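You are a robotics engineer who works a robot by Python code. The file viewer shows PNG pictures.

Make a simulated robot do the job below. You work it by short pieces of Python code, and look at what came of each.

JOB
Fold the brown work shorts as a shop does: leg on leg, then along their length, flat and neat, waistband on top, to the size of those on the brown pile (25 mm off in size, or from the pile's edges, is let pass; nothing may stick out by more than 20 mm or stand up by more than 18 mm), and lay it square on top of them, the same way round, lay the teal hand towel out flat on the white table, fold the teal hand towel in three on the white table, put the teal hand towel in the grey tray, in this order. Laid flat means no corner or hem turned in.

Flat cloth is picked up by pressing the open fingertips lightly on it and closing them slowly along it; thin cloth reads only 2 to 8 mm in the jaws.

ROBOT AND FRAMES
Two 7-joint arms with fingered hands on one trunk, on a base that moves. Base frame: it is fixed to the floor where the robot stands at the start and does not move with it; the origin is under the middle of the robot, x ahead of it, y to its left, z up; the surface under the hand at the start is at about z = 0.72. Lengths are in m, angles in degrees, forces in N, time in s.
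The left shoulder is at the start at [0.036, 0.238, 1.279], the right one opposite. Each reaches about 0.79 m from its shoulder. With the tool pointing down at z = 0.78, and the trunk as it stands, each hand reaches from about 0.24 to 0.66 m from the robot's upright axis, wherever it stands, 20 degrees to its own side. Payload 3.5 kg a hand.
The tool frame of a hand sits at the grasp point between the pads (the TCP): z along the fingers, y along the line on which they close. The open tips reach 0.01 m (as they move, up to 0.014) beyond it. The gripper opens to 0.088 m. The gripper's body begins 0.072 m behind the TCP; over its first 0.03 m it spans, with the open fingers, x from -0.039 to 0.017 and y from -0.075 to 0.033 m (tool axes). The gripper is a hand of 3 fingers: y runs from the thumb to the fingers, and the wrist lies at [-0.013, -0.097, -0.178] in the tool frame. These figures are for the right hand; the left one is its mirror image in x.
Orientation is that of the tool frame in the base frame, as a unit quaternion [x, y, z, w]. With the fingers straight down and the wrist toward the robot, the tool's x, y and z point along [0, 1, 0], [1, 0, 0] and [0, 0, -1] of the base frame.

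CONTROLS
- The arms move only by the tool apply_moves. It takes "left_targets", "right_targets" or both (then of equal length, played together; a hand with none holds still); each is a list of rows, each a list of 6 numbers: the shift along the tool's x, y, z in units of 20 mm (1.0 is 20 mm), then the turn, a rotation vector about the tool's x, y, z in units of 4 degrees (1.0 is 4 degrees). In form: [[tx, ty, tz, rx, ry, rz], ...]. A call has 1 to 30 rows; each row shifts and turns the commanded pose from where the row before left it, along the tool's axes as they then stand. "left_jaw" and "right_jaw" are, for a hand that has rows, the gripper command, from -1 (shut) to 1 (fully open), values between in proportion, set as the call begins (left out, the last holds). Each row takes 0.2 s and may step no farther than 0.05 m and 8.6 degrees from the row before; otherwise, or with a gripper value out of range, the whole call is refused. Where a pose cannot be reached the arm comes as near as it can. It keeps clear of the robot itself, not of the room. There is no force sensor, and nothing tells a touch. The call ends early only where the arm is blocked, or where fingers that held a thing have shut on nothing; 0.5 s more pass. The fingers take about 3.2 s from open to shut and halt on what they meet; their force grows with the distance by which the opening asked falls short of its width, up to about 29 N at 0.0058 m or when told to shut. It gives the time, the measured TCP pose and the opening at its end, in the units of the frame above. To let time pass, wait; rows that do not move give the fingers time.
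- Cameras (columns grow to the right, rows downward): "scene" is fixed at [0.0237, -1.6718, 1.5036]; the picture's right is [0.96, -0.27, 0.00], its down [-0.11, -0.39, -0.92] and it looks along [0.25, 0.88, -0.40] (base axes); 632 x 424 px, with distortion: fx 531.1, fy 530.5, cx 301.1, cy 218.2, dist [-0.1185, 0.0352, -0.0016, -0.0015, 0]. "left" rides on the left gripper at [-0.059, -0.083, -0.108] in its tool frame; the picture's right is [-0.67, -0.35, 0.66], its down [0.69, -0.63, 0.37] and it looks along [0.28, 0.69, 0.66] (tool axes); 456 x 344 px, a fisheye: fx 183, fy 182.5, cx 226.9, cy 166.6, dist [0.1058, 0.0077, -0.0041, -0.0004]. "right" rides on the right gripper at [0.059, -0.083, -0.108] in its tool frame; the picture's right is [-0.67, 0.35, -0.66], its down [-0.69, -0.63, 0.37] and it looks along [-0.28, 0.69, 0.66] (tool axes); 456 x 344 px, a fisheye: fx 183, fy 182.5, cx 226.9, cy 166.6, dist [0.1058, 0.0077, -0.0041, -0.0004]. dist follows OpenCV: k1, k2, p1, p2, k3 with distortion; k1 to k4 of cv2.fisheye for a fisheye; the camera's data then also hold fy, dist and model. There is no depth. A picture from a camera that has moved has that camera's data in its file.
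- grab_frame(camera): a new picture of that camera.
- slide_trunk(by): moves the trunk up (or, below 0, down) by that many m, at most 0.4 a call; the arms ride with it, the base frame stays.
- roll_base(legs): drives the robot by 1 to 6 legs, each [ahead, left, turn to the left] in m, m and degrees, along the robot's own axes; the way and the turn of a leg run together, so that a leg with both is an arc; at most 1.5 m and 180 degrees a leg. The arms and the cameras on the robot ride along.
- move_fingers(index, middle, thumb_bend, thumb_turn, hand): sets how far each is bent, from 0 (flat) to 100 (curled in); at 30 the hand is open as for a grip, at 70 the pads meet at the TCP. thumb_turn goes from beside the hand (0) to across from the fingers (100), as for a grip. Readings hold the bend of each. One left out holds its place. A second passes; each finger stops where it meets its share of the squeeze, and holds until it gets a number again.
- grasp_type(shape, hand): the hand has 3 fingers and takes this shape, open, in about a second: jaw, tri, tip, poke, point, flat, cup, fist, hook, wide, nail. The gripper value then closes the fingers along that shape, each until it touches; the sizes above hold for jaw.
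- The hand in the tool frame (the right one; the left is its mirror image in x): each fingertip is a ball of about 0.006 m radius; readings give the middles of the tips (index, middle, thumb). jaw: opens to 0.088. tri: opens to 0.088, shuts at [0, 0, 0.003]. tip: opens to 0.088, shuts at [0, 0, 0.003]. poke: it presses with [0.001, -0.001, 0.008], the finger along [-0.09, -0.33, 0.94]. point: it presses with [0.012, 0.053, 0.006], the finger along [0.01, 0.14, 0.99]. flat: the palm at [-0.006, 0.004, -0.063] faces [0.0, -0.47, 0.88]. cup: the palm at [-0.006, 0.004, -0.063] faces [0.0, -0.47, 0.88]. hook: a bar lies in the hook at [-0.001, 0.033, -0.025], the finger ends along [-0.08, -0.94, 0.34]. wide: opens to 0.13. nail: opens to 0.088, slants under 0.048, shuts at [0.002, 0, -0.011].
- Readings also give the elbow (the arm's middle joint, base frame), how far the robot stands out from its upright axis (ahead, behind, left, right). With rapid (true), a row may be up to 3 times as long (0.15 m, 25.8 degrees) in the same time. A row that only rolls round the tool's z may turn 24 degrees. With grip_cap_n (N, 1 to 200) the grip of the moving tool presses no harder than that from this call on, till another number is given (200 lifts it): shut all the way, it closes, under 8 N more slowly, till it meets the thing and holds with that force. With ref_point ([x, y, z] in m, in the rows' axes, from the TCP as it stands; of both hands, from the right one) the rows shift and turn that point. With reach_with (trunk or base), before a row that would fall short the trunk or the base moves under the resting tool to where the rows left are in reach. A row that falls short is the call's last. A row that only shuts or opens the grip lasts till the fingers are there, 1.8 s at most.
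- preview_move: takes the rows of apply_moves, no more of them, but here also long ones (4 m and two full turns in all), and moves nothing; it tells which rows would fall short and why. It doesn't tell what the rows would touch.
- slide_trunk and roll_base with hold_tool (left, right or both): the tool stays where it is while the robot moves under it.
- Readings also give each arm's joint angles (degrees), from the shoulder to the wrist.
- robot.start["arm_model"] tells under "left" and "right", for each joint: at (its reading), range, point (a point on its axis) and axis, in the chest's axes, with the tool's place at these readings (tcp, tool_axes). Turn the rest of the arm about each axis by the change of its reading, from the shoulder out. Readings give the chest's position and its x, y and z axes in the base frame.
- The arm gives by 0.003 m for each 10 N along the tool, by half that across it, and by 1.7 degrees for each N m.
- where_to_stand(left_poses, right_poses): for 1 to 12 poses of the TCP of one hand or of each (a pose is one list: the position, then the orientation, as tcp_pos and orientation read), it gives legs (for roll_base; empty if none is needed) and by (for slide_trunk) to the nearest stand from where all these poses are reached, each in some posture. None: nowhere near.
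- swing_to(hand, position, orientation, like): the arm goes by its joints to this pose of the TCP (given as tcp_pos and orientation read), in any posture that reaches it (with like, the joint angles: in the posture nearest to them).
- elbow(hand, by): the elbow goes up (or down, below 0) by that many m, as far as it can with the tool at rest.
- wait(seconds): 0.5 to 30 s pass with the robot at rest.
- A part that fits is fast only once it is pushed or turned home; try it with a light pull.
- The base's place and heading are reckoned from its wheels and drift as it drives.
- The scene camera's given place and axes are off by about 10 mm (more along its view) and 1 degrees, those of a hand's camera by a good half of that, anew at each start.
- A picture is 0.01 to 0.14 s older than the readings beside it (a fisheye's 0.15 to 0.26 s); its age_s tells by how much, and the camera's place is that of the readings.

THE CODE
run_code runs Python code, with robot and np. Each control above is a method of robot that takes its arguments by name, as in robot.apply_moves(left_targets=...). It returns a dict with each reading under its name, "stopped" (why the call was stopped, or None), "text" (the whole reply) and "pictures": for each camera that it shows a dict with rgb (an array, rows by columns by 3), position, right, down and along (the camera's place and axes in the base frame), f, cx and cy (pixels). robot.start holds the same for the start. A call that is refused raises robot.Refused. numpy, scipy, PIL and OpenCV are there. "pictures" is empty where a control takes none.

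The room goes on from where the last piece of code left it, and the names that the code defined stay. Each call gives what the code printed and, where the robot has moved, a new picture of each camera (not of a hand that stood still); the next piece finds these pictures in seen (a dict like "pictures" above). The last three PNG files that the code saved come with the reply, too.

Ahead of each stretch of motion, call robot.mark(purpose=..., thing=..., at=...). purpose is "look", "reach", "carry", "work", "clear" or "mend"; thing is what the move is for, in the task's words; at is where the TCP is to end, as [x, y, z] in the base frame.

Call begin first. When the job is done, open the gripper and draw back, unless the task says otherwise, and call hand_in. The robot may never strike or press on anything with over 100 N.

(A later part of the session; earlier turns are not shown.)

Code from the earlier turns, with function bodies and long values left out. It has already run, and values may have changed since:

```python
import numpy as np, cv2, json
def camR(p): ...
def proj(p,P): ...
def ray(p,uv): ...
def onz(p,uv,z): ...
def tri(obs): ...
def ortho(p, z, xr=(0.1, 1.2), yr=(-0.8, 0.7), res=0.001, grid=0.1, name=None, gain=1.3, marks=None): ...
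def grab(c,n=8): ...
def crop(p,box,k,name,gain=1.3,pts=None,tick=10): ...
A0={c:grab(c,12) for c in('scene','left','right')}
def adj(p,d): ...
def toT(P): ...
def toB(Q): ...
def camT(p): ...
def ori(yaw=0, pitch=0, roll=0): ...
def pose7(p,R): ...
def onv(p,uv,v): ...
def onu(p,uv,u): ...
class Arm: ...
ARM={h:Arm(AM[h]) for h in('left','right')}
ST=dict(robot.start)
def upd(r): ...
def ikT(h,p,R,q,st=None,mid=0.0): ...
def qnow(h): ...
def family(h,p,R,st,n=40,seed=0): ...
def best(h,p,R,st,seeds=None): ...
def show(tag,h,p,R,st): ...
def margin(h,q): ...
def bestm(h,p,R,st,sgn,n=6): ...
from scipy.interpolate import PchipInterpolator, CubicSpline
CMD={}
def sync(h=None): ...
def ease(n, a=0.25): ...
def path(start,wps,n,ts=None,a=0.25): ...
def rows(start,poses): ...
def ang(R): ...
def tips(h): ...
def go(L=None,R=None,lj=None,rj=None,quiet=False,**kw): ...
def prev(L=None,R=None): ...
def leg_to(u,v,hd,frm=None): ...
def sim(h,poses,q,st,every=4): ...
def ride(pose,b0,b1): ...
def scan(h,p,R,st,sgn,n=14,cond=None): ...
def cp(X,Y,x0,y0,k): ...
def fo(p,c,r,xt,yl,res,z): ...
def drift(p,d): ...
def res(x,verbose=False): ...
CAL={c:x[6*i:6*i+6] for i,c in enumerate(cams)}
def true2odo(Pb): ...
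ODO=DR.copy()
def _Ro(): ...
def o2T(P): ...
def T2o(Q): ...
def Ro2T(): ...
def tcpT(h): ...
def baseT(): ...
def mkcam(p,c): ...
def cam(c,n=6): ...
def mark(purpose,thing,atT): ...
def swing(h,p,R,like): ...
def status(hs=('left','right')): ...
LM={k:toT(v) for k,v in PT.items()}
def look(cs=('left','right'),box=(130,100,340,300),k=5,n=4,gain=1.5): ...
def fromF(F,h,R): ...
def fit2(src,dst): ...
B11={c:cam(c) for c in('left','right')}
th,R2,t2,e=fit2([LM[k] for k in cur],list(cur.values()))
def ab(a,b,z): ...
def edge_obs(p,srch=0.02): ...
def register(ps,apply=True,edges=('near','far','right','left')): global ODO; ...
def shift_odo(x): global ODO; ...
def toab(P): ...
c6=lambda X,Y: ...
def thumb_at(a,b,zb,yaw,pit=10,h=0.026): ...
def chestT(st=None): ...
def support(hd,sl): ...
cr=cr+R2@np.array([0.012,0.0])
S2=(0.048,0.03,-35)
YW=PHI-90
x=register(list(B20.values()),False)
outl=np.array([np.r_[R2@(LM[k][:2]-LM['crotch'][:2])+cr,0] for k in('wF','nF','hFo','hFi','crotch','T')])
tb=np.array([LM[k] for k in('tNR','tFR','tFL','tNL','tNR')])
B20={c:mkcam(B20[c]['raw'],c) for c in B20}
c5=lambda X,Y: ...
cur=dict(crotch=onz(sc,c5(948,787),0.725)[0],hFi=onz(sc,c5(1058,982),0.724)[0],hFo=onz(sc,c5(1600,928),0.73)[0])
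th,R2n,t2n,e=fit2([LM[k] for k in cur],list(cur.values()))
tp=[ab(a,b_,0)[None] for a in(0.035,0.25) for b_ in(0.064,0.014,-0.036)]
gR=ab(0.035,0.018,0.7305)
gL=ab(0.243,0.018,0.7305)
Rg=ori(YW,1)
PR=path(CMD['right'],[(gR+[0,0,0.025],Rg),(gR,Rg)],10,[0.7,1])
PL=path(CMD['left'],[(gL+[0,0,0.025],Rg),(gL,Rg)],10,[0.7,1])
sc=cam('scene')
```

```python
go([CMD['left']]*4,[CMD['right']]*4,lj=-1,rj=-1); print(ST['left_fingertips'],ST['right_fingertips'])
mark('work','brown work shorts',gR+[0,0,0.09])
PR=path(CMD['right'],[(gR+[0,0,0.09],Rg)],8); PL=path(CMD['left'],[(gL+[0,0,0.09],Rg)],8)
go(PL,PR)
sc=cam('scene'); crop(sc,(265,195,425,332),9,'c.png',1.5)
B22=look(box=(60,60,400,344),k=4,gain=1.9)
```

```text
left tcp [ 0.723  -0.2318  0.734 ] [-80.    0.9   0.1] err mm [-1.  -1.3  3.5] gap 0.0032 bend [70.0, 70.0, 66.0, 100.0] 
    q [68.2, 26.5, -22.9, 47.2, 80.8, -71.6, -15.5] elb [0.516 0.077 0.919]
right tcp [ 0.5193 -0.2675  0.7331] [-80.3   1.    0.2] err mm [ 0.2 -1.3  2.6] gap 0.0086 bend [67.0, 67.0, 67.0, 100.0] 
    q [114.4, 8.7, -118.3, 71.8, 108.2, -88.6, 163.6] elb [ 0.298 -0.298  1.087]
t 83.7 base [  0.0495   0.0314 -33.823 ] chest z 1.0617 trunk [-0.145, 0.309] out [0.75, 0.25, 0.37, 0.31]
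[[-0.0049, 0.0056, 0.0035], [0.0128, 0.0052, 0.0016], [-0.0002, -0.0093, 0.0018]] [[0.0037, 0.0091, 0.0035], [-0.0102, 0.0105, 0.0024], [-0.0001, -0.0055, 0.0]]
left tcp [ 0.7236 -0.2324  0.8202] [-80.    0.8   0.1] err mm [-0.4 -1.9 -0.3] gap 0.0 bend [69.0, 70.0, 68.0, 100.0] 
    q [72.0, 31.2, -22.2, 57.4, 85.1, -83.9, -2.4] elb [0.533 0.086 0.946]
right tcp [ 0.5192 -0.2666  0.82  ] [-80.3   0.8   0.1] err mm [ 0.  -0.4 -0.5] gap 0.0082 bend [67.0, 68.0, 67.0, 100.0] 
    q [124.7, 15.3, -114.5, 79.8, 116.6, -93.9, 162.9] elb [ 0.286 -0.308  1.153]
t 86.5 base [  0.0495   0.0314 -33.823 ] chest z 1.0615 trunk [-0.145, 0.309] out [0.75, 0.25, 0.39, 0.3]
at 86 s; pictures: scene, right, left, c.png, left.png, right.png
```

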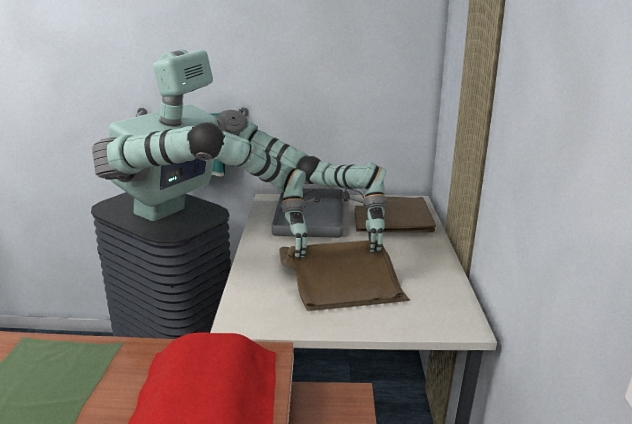

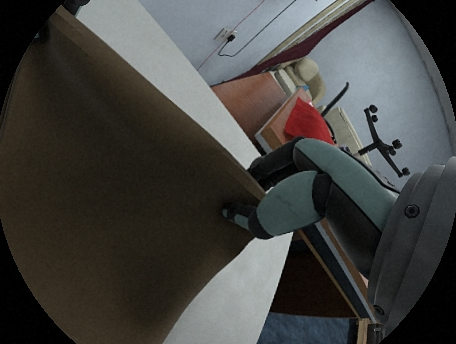

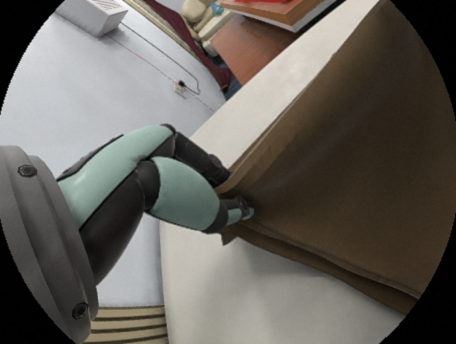

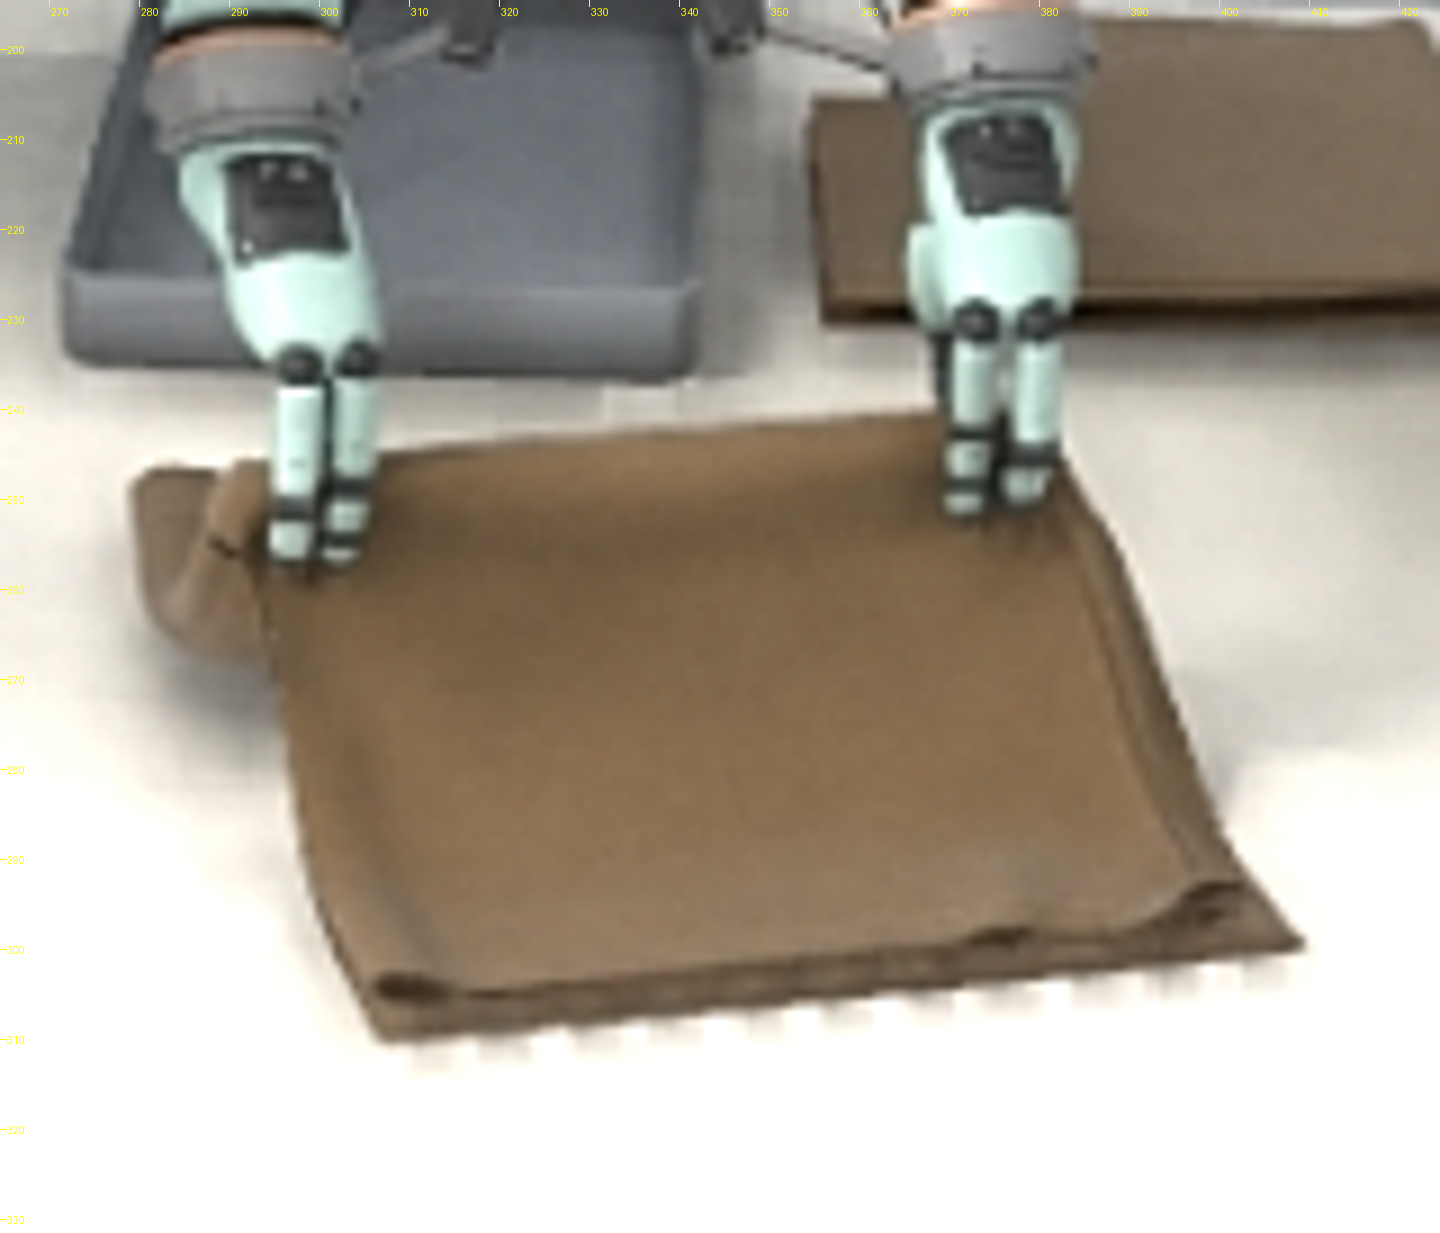

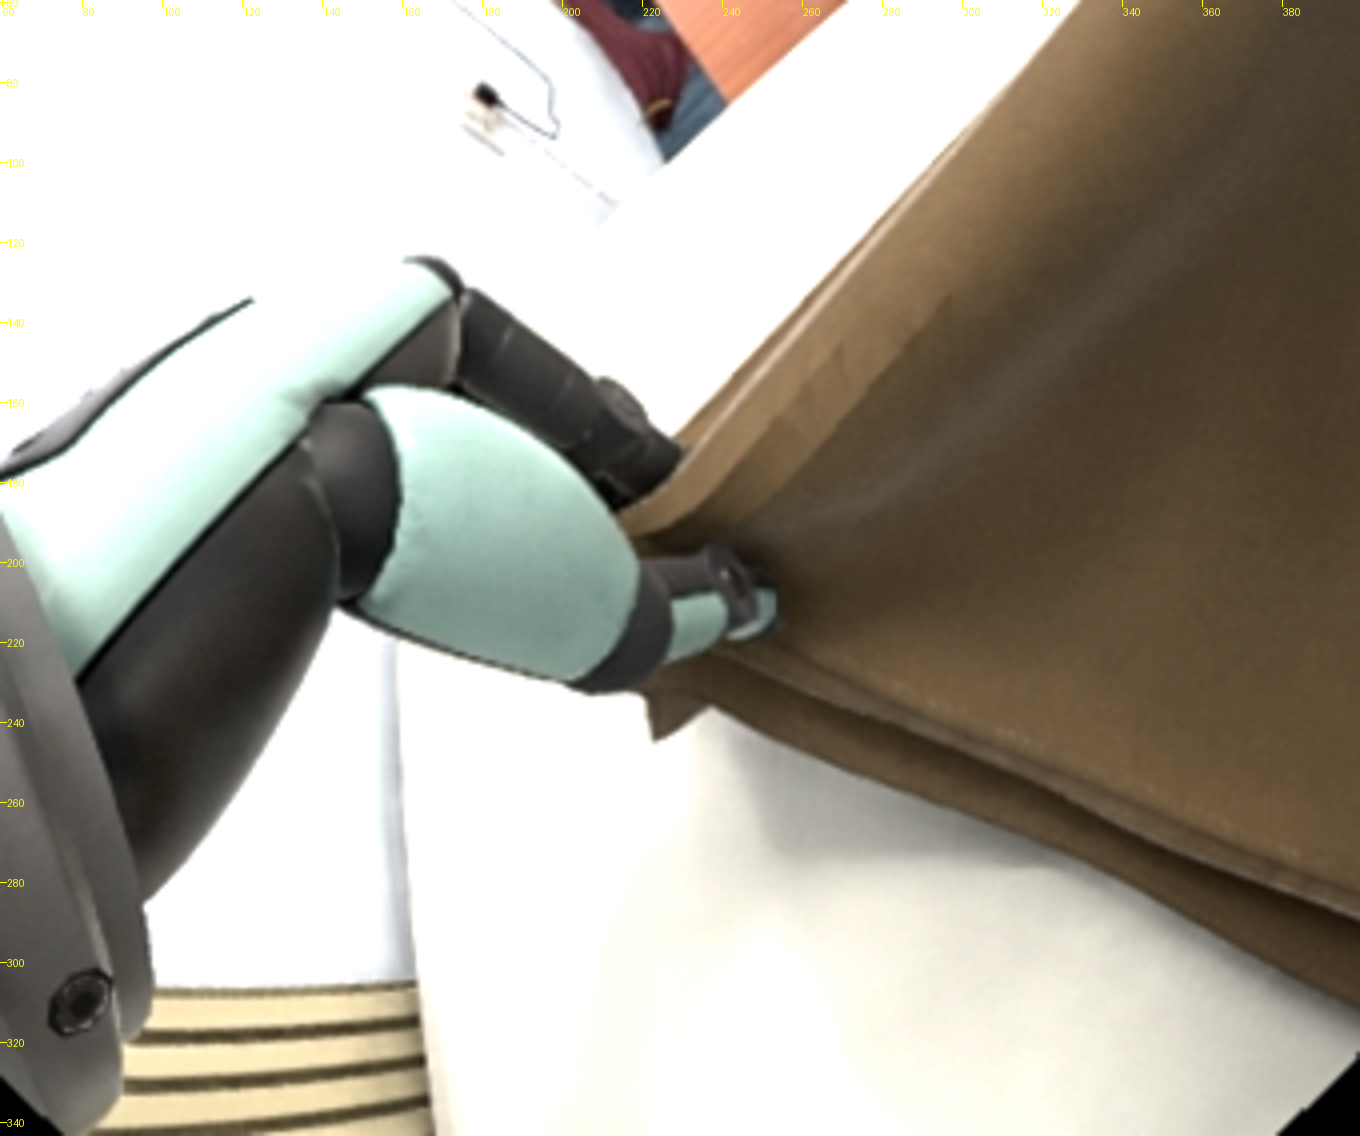

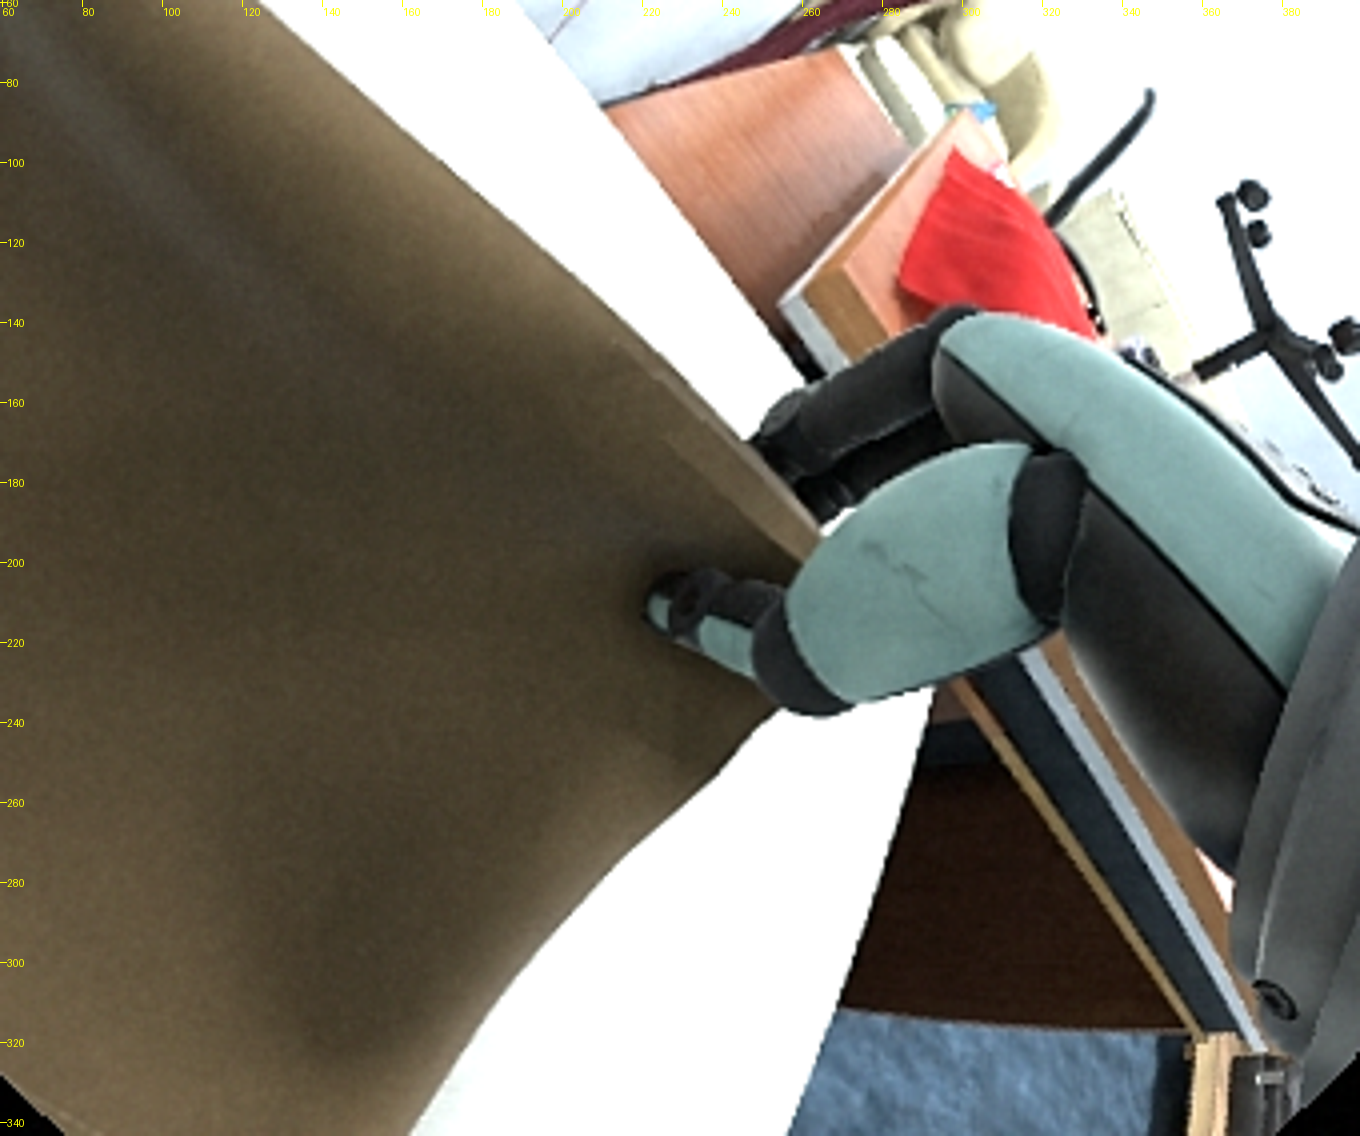

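```python
def mk0(c): 
    q=camT(adj(A0[c],CAL[c])); return q
L0,R0,SC0=mk0('left'),mk0('right'),mk0('scene')
pm=[LM[k][None] for k in('pWR','pWL','pFR','pFL')]
ortho(L0,0.745,xr=(0.63,1.03),yr=(0.02,0.44),res=0.0004,grid=0.02,name='a.png',gain=1.9,marks=pm)
ortho(R0,0.745,xr=(0.63,1.03),yr=(0.02,0.44),res=0.0004,grid=0.02,name='b.png',gain=1.9,marks=pm)
cl=lambda X,Y:cp(X,Y,250,10,7); crr=lambda X,Y:cp(X,Y,0,60,8); cs=lambda X,Y:cp(X,Y,240,175,8)
print('hem A',tri([(L0,cl(228,980)),(R0,crr(930,184)),(SC0,cs(1075,168))]))
print('hem B',tri([(L0,cl(268,983)),(R0,crr(920,210)),(SC0,cs(1050,176))]))
print('lower waist R',tri([(L0,cl(898,822)),(R0,crr(1020,770))]))
print('seam R',tri([(L0,cl(858,710)),(R0,crr(1135,735)),(SC0,cs(1035,425))]))
print('seam L',tri([(L0,cl(468,925)),(R0,crr(940,378)),(SC0,cs(1012,246))]))
```

```text
hem A (array([0.7847, 0.3856, 0.7374]), [array([0.8, 0.1]), array([-0.3, -0.7]), array([0.4, 0.1])])
hem B (array([0.7705, 0.3667, 0.7405]), [array([ 0.5, -0.1]), array([-0.4, -0.5]), array([0.4, 0.1])])
lower waist R (array([0.6962, 0.0869, 0.7273]), [array([0. , 0.1]), array([ 0.1, -0. ])])
seam R (array([0.7412, 0.0767, 0.7441]), [array([0.2, 0.6]), array([-0. ,  0.4]), array([ 0.6, -0.6])])
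seam L (array([0.7425, 0.269 , 0.7433]), [array([0.4, 0.2]), array([ 0.4, -0.5]), array([-0.2,  0.2])])
at 86 s; pictures: a.png, b.png
```

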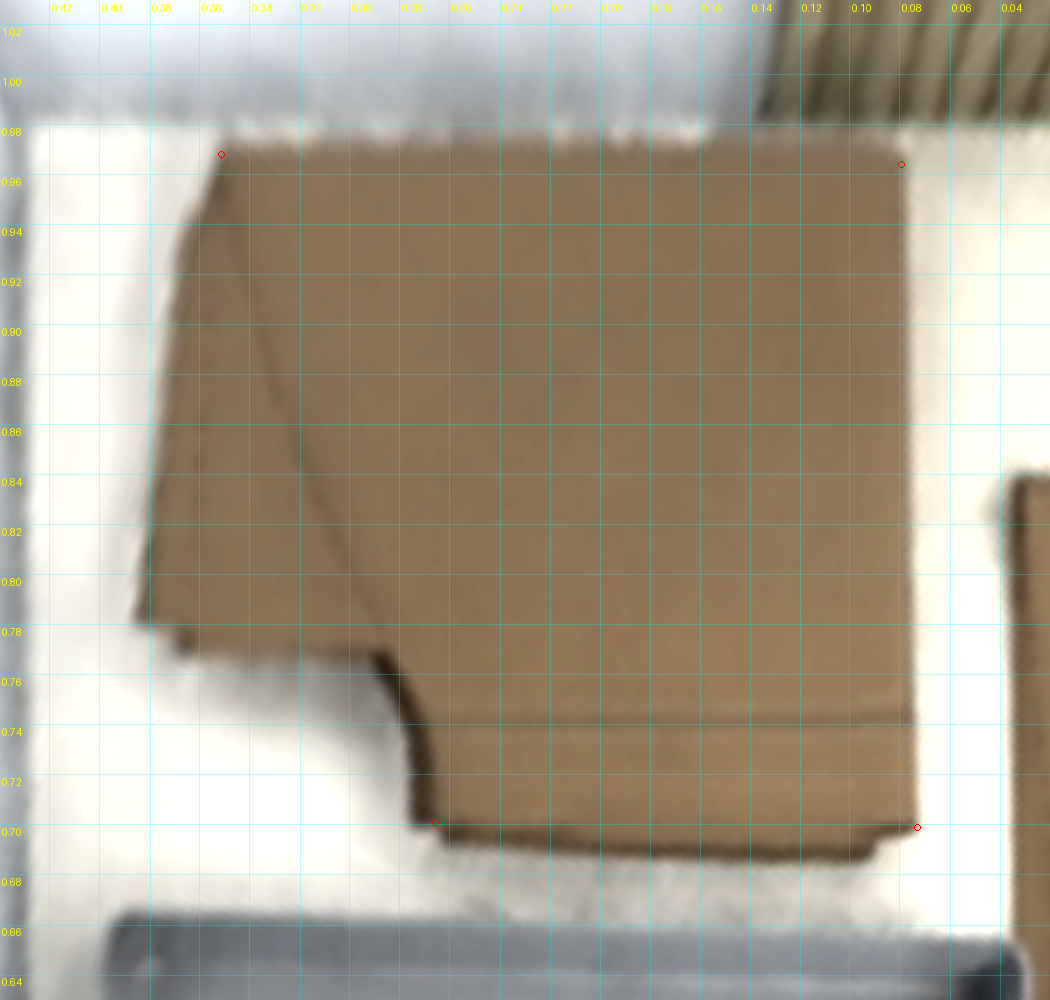

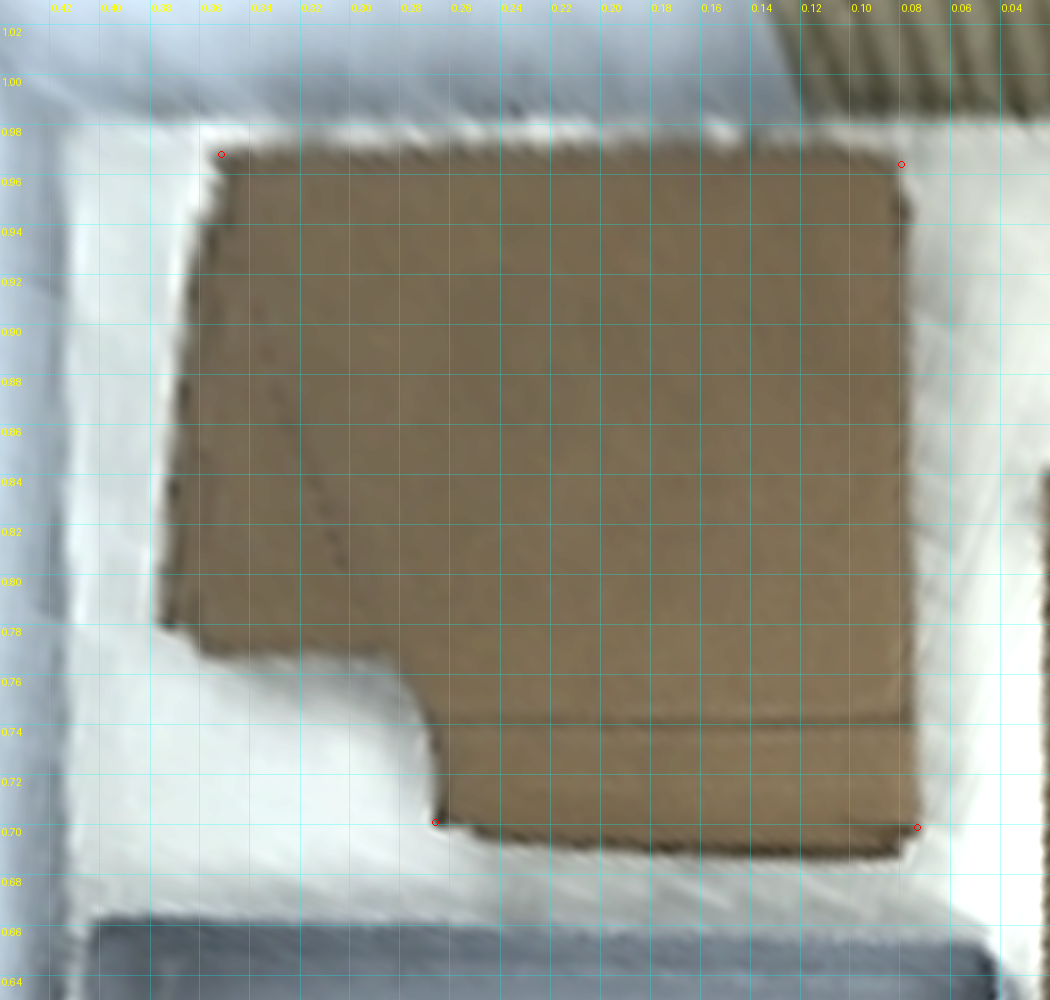

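```python
crop(B11['left'],(90,190,330,344),6,'a.png',2.5,tick=20)
crop(B11['right'],(90,150,260,290),7,'b.png',2.5,tick=20)
def maxu(h,v,z,R,st):
    q=np.radians([90,15,-60,30,50,-50,60])
    lo=None
    for u in np.arange(0.80,1.02,0.005):
        q,ep,er,P=ikT(h,[u,v,z],R,q,st)
        if ep>0.001 or np.degrees(q[3])<12: break
        lo=round(float(u),3)
    return lo
for st in((0.05,0.04,6,-0.28),(0.05,0.04,6,-0.345),(0.09,0.04,6,-0.345),(0.12,0.04,6,-0.345),(0.12,0.03,8,-0.345),(0.15,0.04,6,-0.345)):
    c,Rc=chestT(st); sh=[Rc@ARM[h].p[1]+c for h in('left','right')]
    print(st,np.round(sh,3).tolist(),[(pit,maxu('left',0.319,0.775,ori(0,pit),st),maxu('right',0.111,0.775,ori(8,pit),st)) for pit in(0,15,30)])
```

```text
(0.05, 0.04, 6, -0.28) [[0.152, 0.289, 0.966], [0.205, -0.183, 0.969]] [(0, 0.845, 0.83), (15, 0.885, 0.87), (30, 0.91, 0.9)]
(0.05, 0.04, 6, -0.345) [[0.172, 0.291, 0.889], [0.225, -0.181, 0.892]] [(0, 0.86, 0.85), (15, 0.905, 0.895), (30, 0.94, 0.93)]
(0.09, 0.04, 6, -0.345) [[0.212, 0.291, 0.889], [0.265, -0.181, 0.892]] [(0, 0.9, 0.89), (15, 0.945, 0.935), (30, 0.98, 0.97)]
(0.12, 0.04, 6, -0.345) [[0.242, 0.291, 0.889], [0.295, -0.181, 0.892]] [(0, 0.93, 0.92), (15, 0.975, 0.965), (30, 1.01, 1.0)]
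(0.12, 0.03, 8, -0.345) [[0.233, 0.285, 0.889], [0.302, -0.184, 0.892]] [(0, 0.925, 0.925), (15, 0.965, 0.97), (30, 1.0, 1.005)]
(0.15, 0.04, 6, -0.345) [[0.272, 0.291, 0.889], [0.325, -0.181, 0.892]] [(0, 0.96, 0.95), (15, 1.005, 0.995), (30, 1.015, 1.015)]
at 86 s; pictures: a.png, b.png
```

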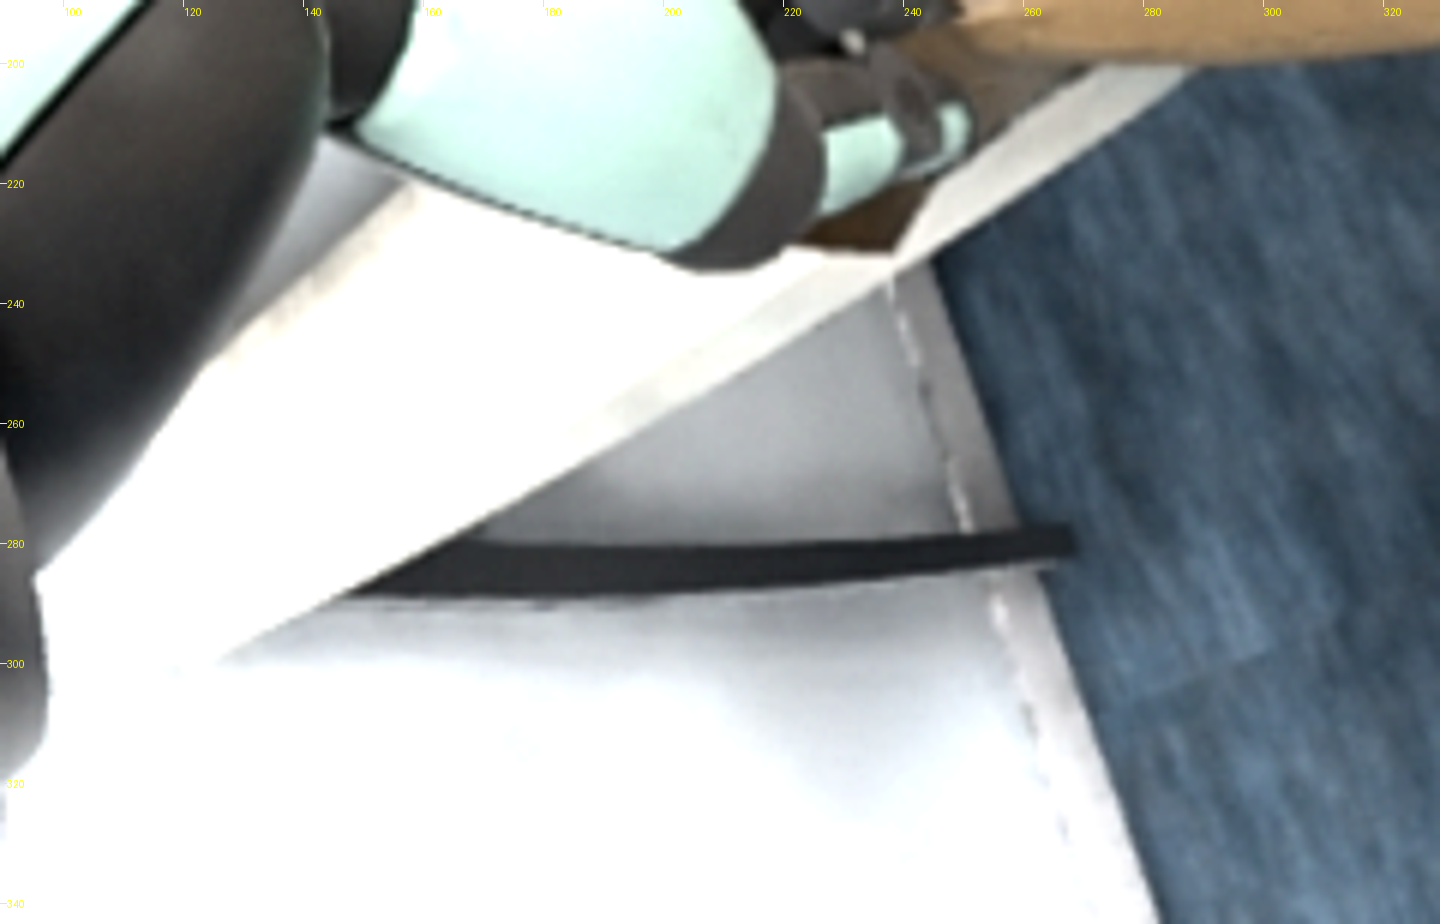

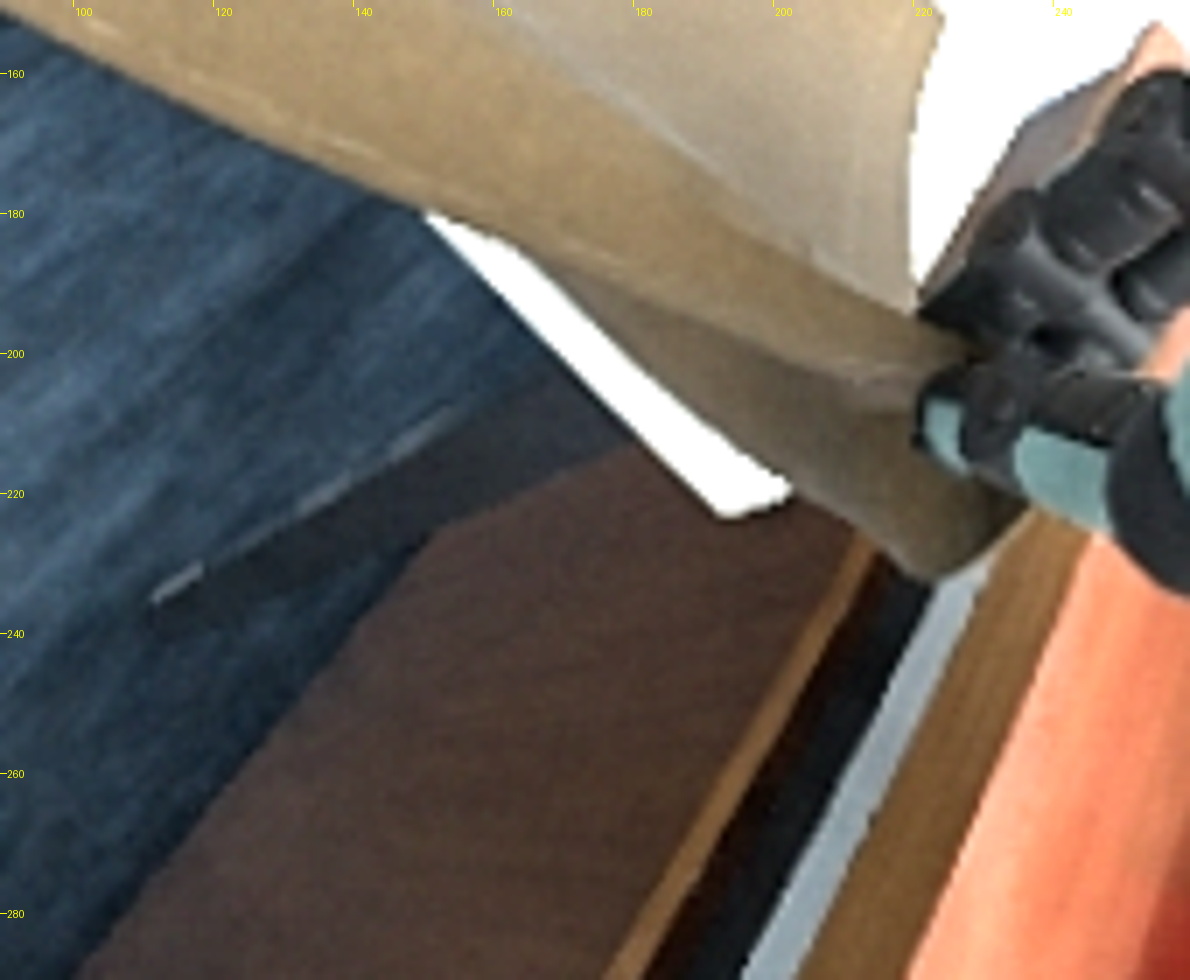

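```python
S3=(0.04,0.02,6); b=baseT()
PIT=12
tR=(np.array([0.70,0.111,1.04]),ori(0,PIT)); tL=(np.array([0.70,0.319,1.04]),ori(0,PIT))
rR=ride(tR,S3,b); rL=ride(tL,S3,b); print(rR[0],rL[0],ang(rR[1]))
def pair(c,yaw,pit,w=0.208):
    R=ori(yaw,pit); n=np.array([-np.sin(np.radians(yaw)),np.cos(np.radians(yaw)),0]); c=np.asarray(c,float)
    return (c+n*w/2,R),(c-n*w/2,R)
def pairpath(wps,n,ts=None,w=0.208):
    A=np.array(wps,float); ts=np.r_[0,ts] if ts is not None else np.linspace(0,1,len(A))
    X=PchipInterpolator(ts,A)(np.clip(ease(n),0,1)); P=[pair(x[:3],x[3],x[4],x[5] if len(x)>5 else w) for x in X]
    return [p[0] for p in P],[p[1] for p in P]
def pairnow():
    l,r_=CMD['left'][0],CMD['right'][0]; d=l-r_
    return [*((l+r_)/2),np.degrees(np.arctan2(d[1],d[0]))-90,ang(CMD['left'][1])[1]]
c0=pairnow(); c1=(rR[0]+rL[0])/2; y1=ang(rR[1])[0]; print(c0)
PL,PR=pairpath([c0,[c0[0],c0[1],0.96,c0[3]+1,3],[c0[0]*.75+c1[0]*.25,c0[1]*.75+c1[1]*.25,1.025,c0[3]+12,6],[*c1,y1,PIT]],22,[0.4,0.65,1])
r=prev(PL,PR); print(r.keys()); sim('left',PL,qnow('left'),None); sim('right',PR,qnow('right'),None)
```

```text
[ 0.6147 -0.3214  1.04  ] [ 0.7479 -0.1616  1.04  ] [-39.8  12.    0. ]
[np.float64(0.6215839535382056), np.float64(-0.24836496665482202), np.float64(0.8205), np.float64(-80.11554414626458), np.float64(1.0)]
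every row is in reach
left fingertips at the last pose, as now bent (base frame): [[0.661, -0.392, 1.037], [0.672, -0.383, 1.037], [0.656, -0.377, 1.035]]
right fingertips at the last pose, as now bent (base frame): [[0.497, -0.502, 1.039], [0.484, -0.509, 1.04], [0.485, -0.491, 1.039]]
dict_keys(['stopped', 'text', 'every row is in reach', 'left fingertips at the last pose, as now bent (base frame)', 'right fingertips at the last pose, as now bent (base frame)', 'pictures'])
left 3 [ 0.724 -0.23   0.858] e0.000 m55 [ 75.  33. -22.  58.  88. -88.   1.] [0.54 0.08 0.96]
left 7 [ 0.724 -0.229  0.936] e0.000 m58 [ 81.  36. -21.  60.  93. -96.   8.] [0.55 0.08 1.  ]
left 11 [ 0.729 -0.218  1.009] e0.000 m61 [  87.   40.  -21.   63.   96. -100.   19.] [0.56 0.09 1.03]
left 15 [ 0.74  -0.19   1.034] e0.000 m66 [ 84.  47. -23.  74.  90. -98.  37.] [0.57 0.13 1.04]
left 19 [ 0.747 -0.166  1.04 ] e0.000 m60 [ 82.  52. -27.  84.  82. -98.  56.] [0.57 0.16 1.04]
left 21 [ 0.748 -0.162  1.04 ] e0.000 m58 [ 82.  53. -28.  86.  81. -99.  60.] [0.57 0.16 1.04]
right 3 [ 0.519 -0.266  0.858] e0.000 m10 [ 128.   18. -113.   81.  120.  -97.  162.] [ 0.28 -0.31  1.17]
right 7 [ 0.519 -0.267  0.936] e0.000 m14 [ 136.   22. -111.   82.  127. -102.  158.] [ 0.26 -0.31  1.22]
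right 11 [ 0.529 -0.277  1.009] e0.000 m23 [ 140.   26. -106.   80.  127. -107.  149.] [ 0.24 -0.31  1.25]
right 15 [ 0.563 -0.3    1.034] e0.000 m36 [ 134.   30.  -97.   78.  111. -104.  131.] [ 0.24 -0.35  1.23]
right 19 [ 0.605 -0.318  1.04 ] e0.000 m45 [125.  32. -86.  73.  94. -94. 109.] [ 0.25 -0.37  1.19]
right 21 [ 0.615 -0.321  1.04 ] e0.000 m47 [122.  32. -83.  72.  91. -92. 104.] [ 0.25 -0.38  1.18]
at 86 s; pictures: scene
```

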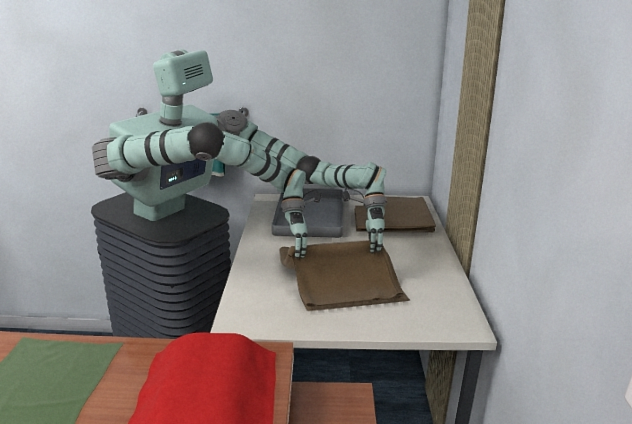

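```python
mark('carry','brown work shorts',[0.93,0.111,0.77])
go(PL,PR)
sc=cam('scene'); crop(sc,(250,130,440,310),7,'c.png',1.5)
B23=look(box=(60,60,456,344),k=3,gain=1.9)
```

```text
left tcp [ 0.7466 -0.1641  1.0396] [-39.7  11.8   0.2] err mm [-1.3 -2.5 -0.4] gap 0.0 bend [68.0, 70.0, 68.0, 100.0] 
    q [81.1, 50.3, -23.5, 86.1, 79.5, -103.3, 60.6] elb [0.566 0.15  1.03 ]
right tcp [ 0.6144 -0.3226  1.0396] [-39.7  12.   -0. ] err mm [-0.3 -1.2 -0.4] gap 0.0058 bend [66.0, 69.0, 68.0, 100.0] 
    q [129.5, 31.9, -94.4, 72.4, 96.3, -83.8, 104.3] elb [ 0.238 -0.363  1.21 ]
t 91.3 base [  0.0495   0.0314 -33.823 ] chest z 1.0615 trunk [-0.145, 0.309] out [0.72, 0.25, 0.47, 0.3]
at 92 s; pictures: scene, right, left, c.png, left.png, right.png
```

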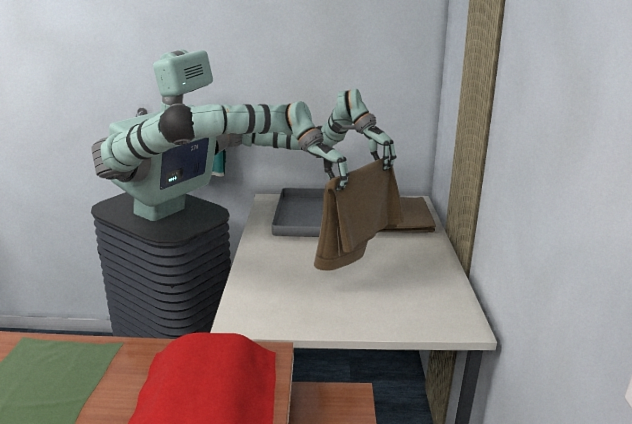

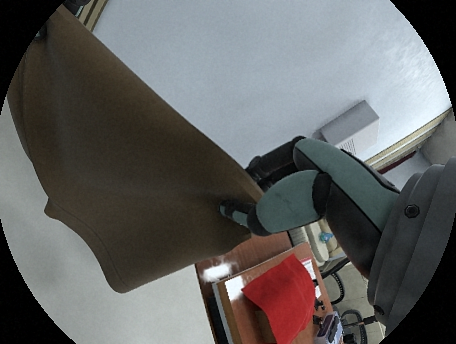

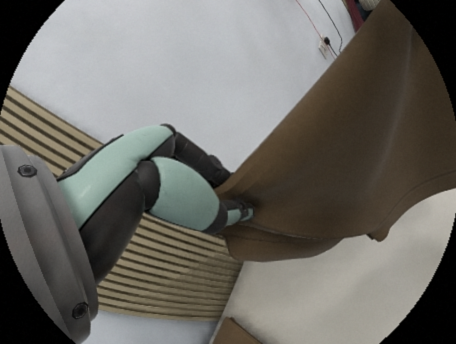

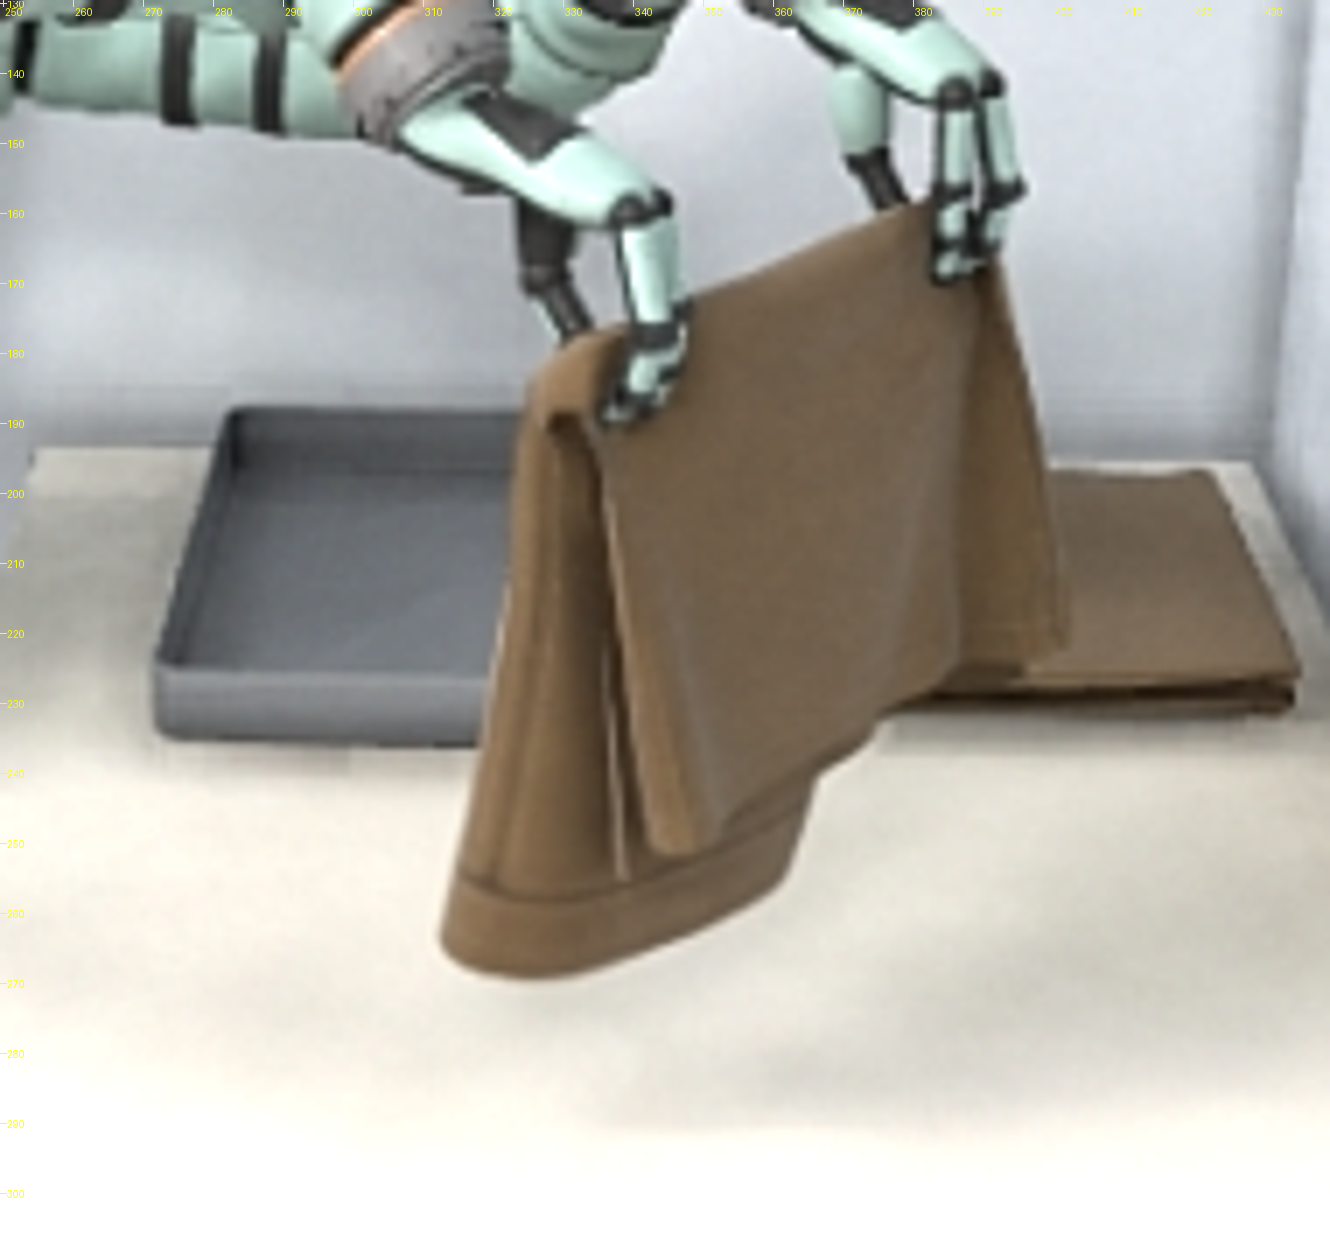

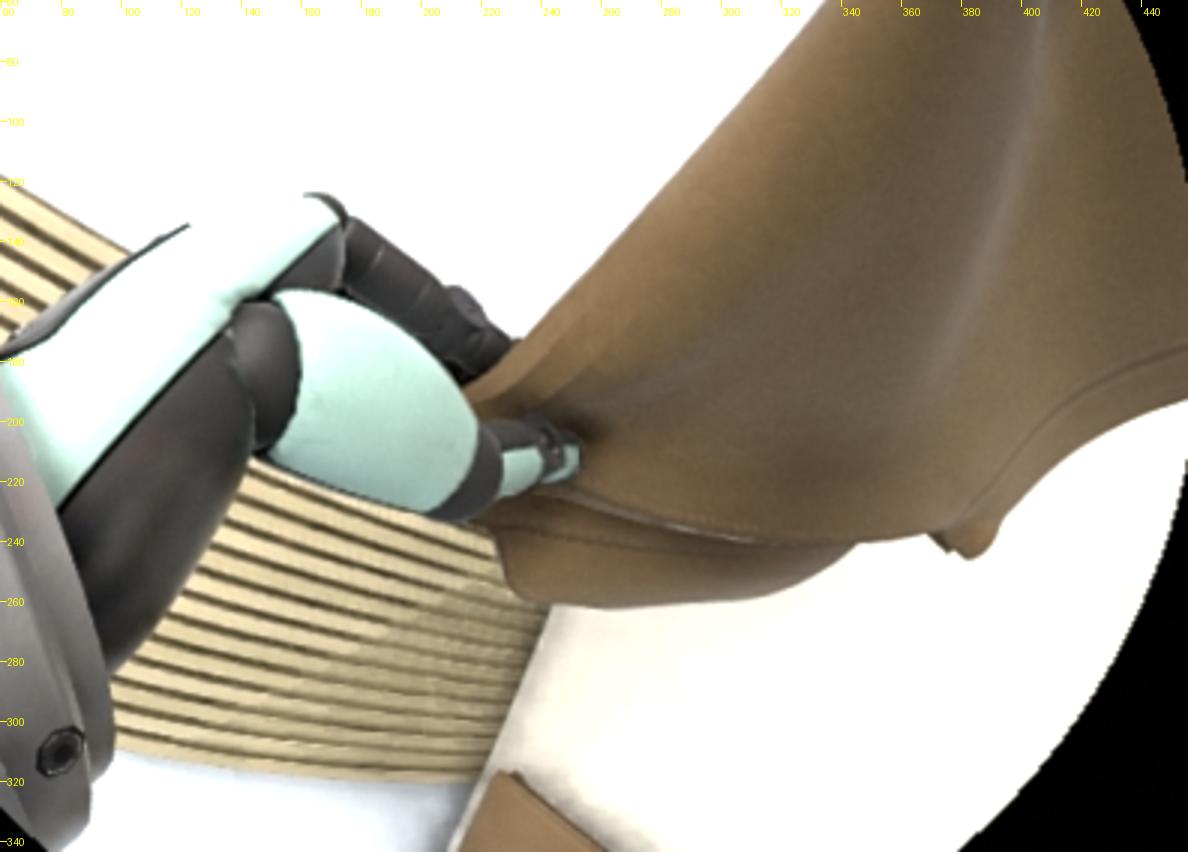

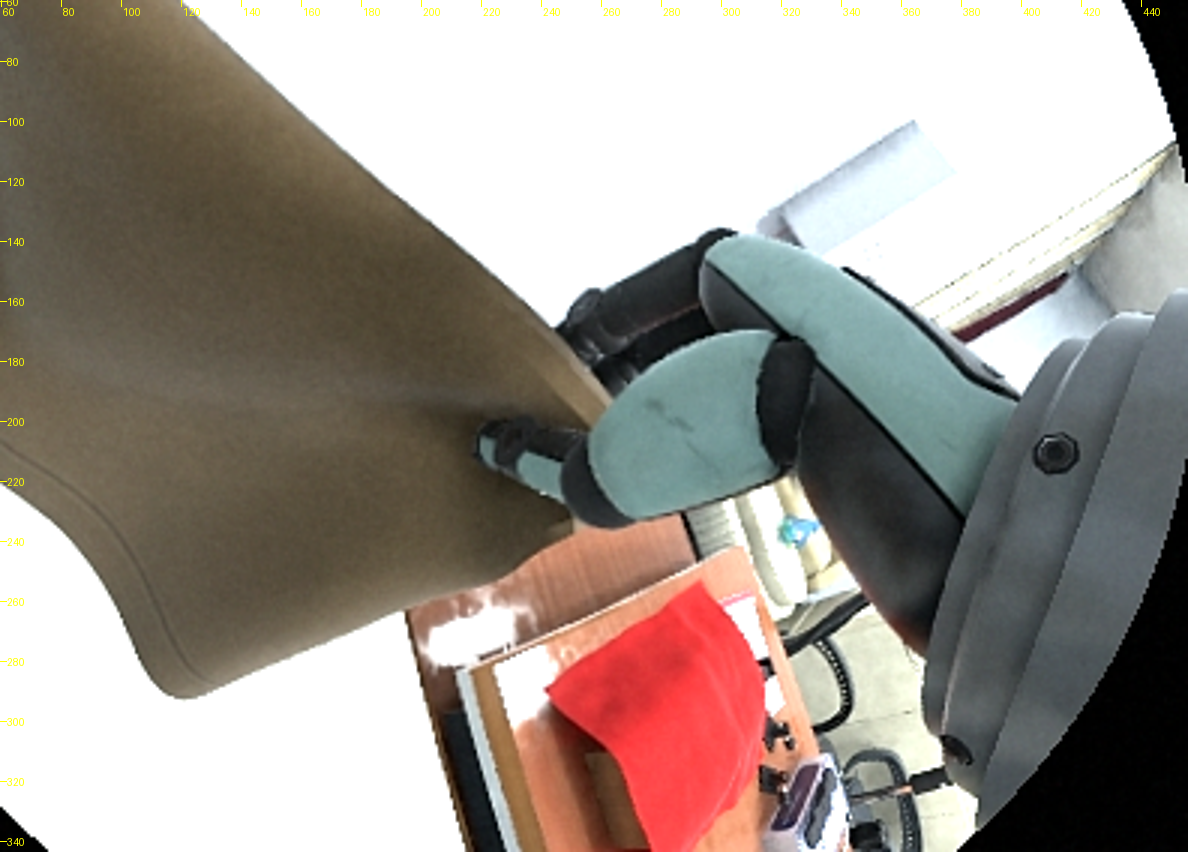

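```python
r=upd(robot.elbow(hand='left',by=-0.085)); status(['left'])
c,Rc=chestT(); P=ARM['left'].fk(qnow('left'),True)[2]@Rc.T+c
print(np.round([ride((p,np.eye(3)),baseT(),S3)[0] for p in P],3))
```

```text
left tcp [ 0.7469 -0.1645  1.0397] [-40.1  12.   -0. ] err mm [-0.9 -2.9 -0.3] gap 0.0 bend [68.0, 70.0, 68.0, 100.0] 
    q [77.4, 25.0, 7.6, 85.9, 61.6, -124.2, 48.8] elb [0.531 0.056 0.967]
t 93.4 base [  0.0495   0.0314 -33.823 ] chest z 1.0611 trunk [-0.145, 0.309] out [0.72, 0.25, 0.35, 0.3]
[[0.105 0.201 1.053]
 [0.121 0.266 1.062]
 [0.2   0.292 1.025]
 [0.396 0.348 0.966]
 [0.467 0.348 1.03 ]
 [0.566 0.33  1.196]
 [0.608 0.33  1.16 ]]
at 93 s; pictures: scene
```

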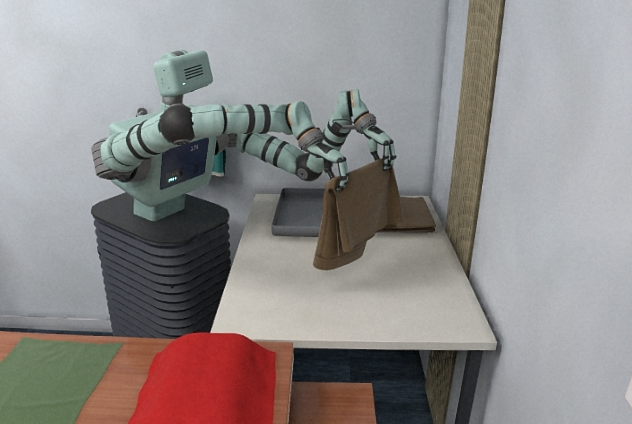

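```python
import inspect
status()
print(S3, ODO)
```

```text
left tcp [ 0.7469 -0.1645  1.0397] [-40.1  12.   -0. ] err mm [-0.9 -2.9 -0.3] gap 0.0 bend [68.0, 70.0, 68.0, 100.0] 
    q [77.4, 25.0, 7.6, 85.9, 61.6, -124.2, 48.8] elb [0.531 0.056 0.967]
right tcp [ 0.6145 -0.323   1.0395] [-39.8  12.1  -0.1] err mm [-0.2 -1.6 -0.5] gap 0.0058 bend [66.0, 69.0, 68.0, 100.0] 
    q [129.6, 31.8, -94.4, 72.3, 96.3, -83.9, 104.3] elb [ 0.238 -0.363  1.209]
t 93.4 base [  0.0495   0.0314 -33.823 ] chest z 1.0611 trunk [-0.145, 0.309] out [0.72, 0.25, 0.35, 0.3]
(0.04, 0.02, 6) [ 0.001   0.0032 -0.0318]
at 93 s; pictures: none, as the robot has not moved
```

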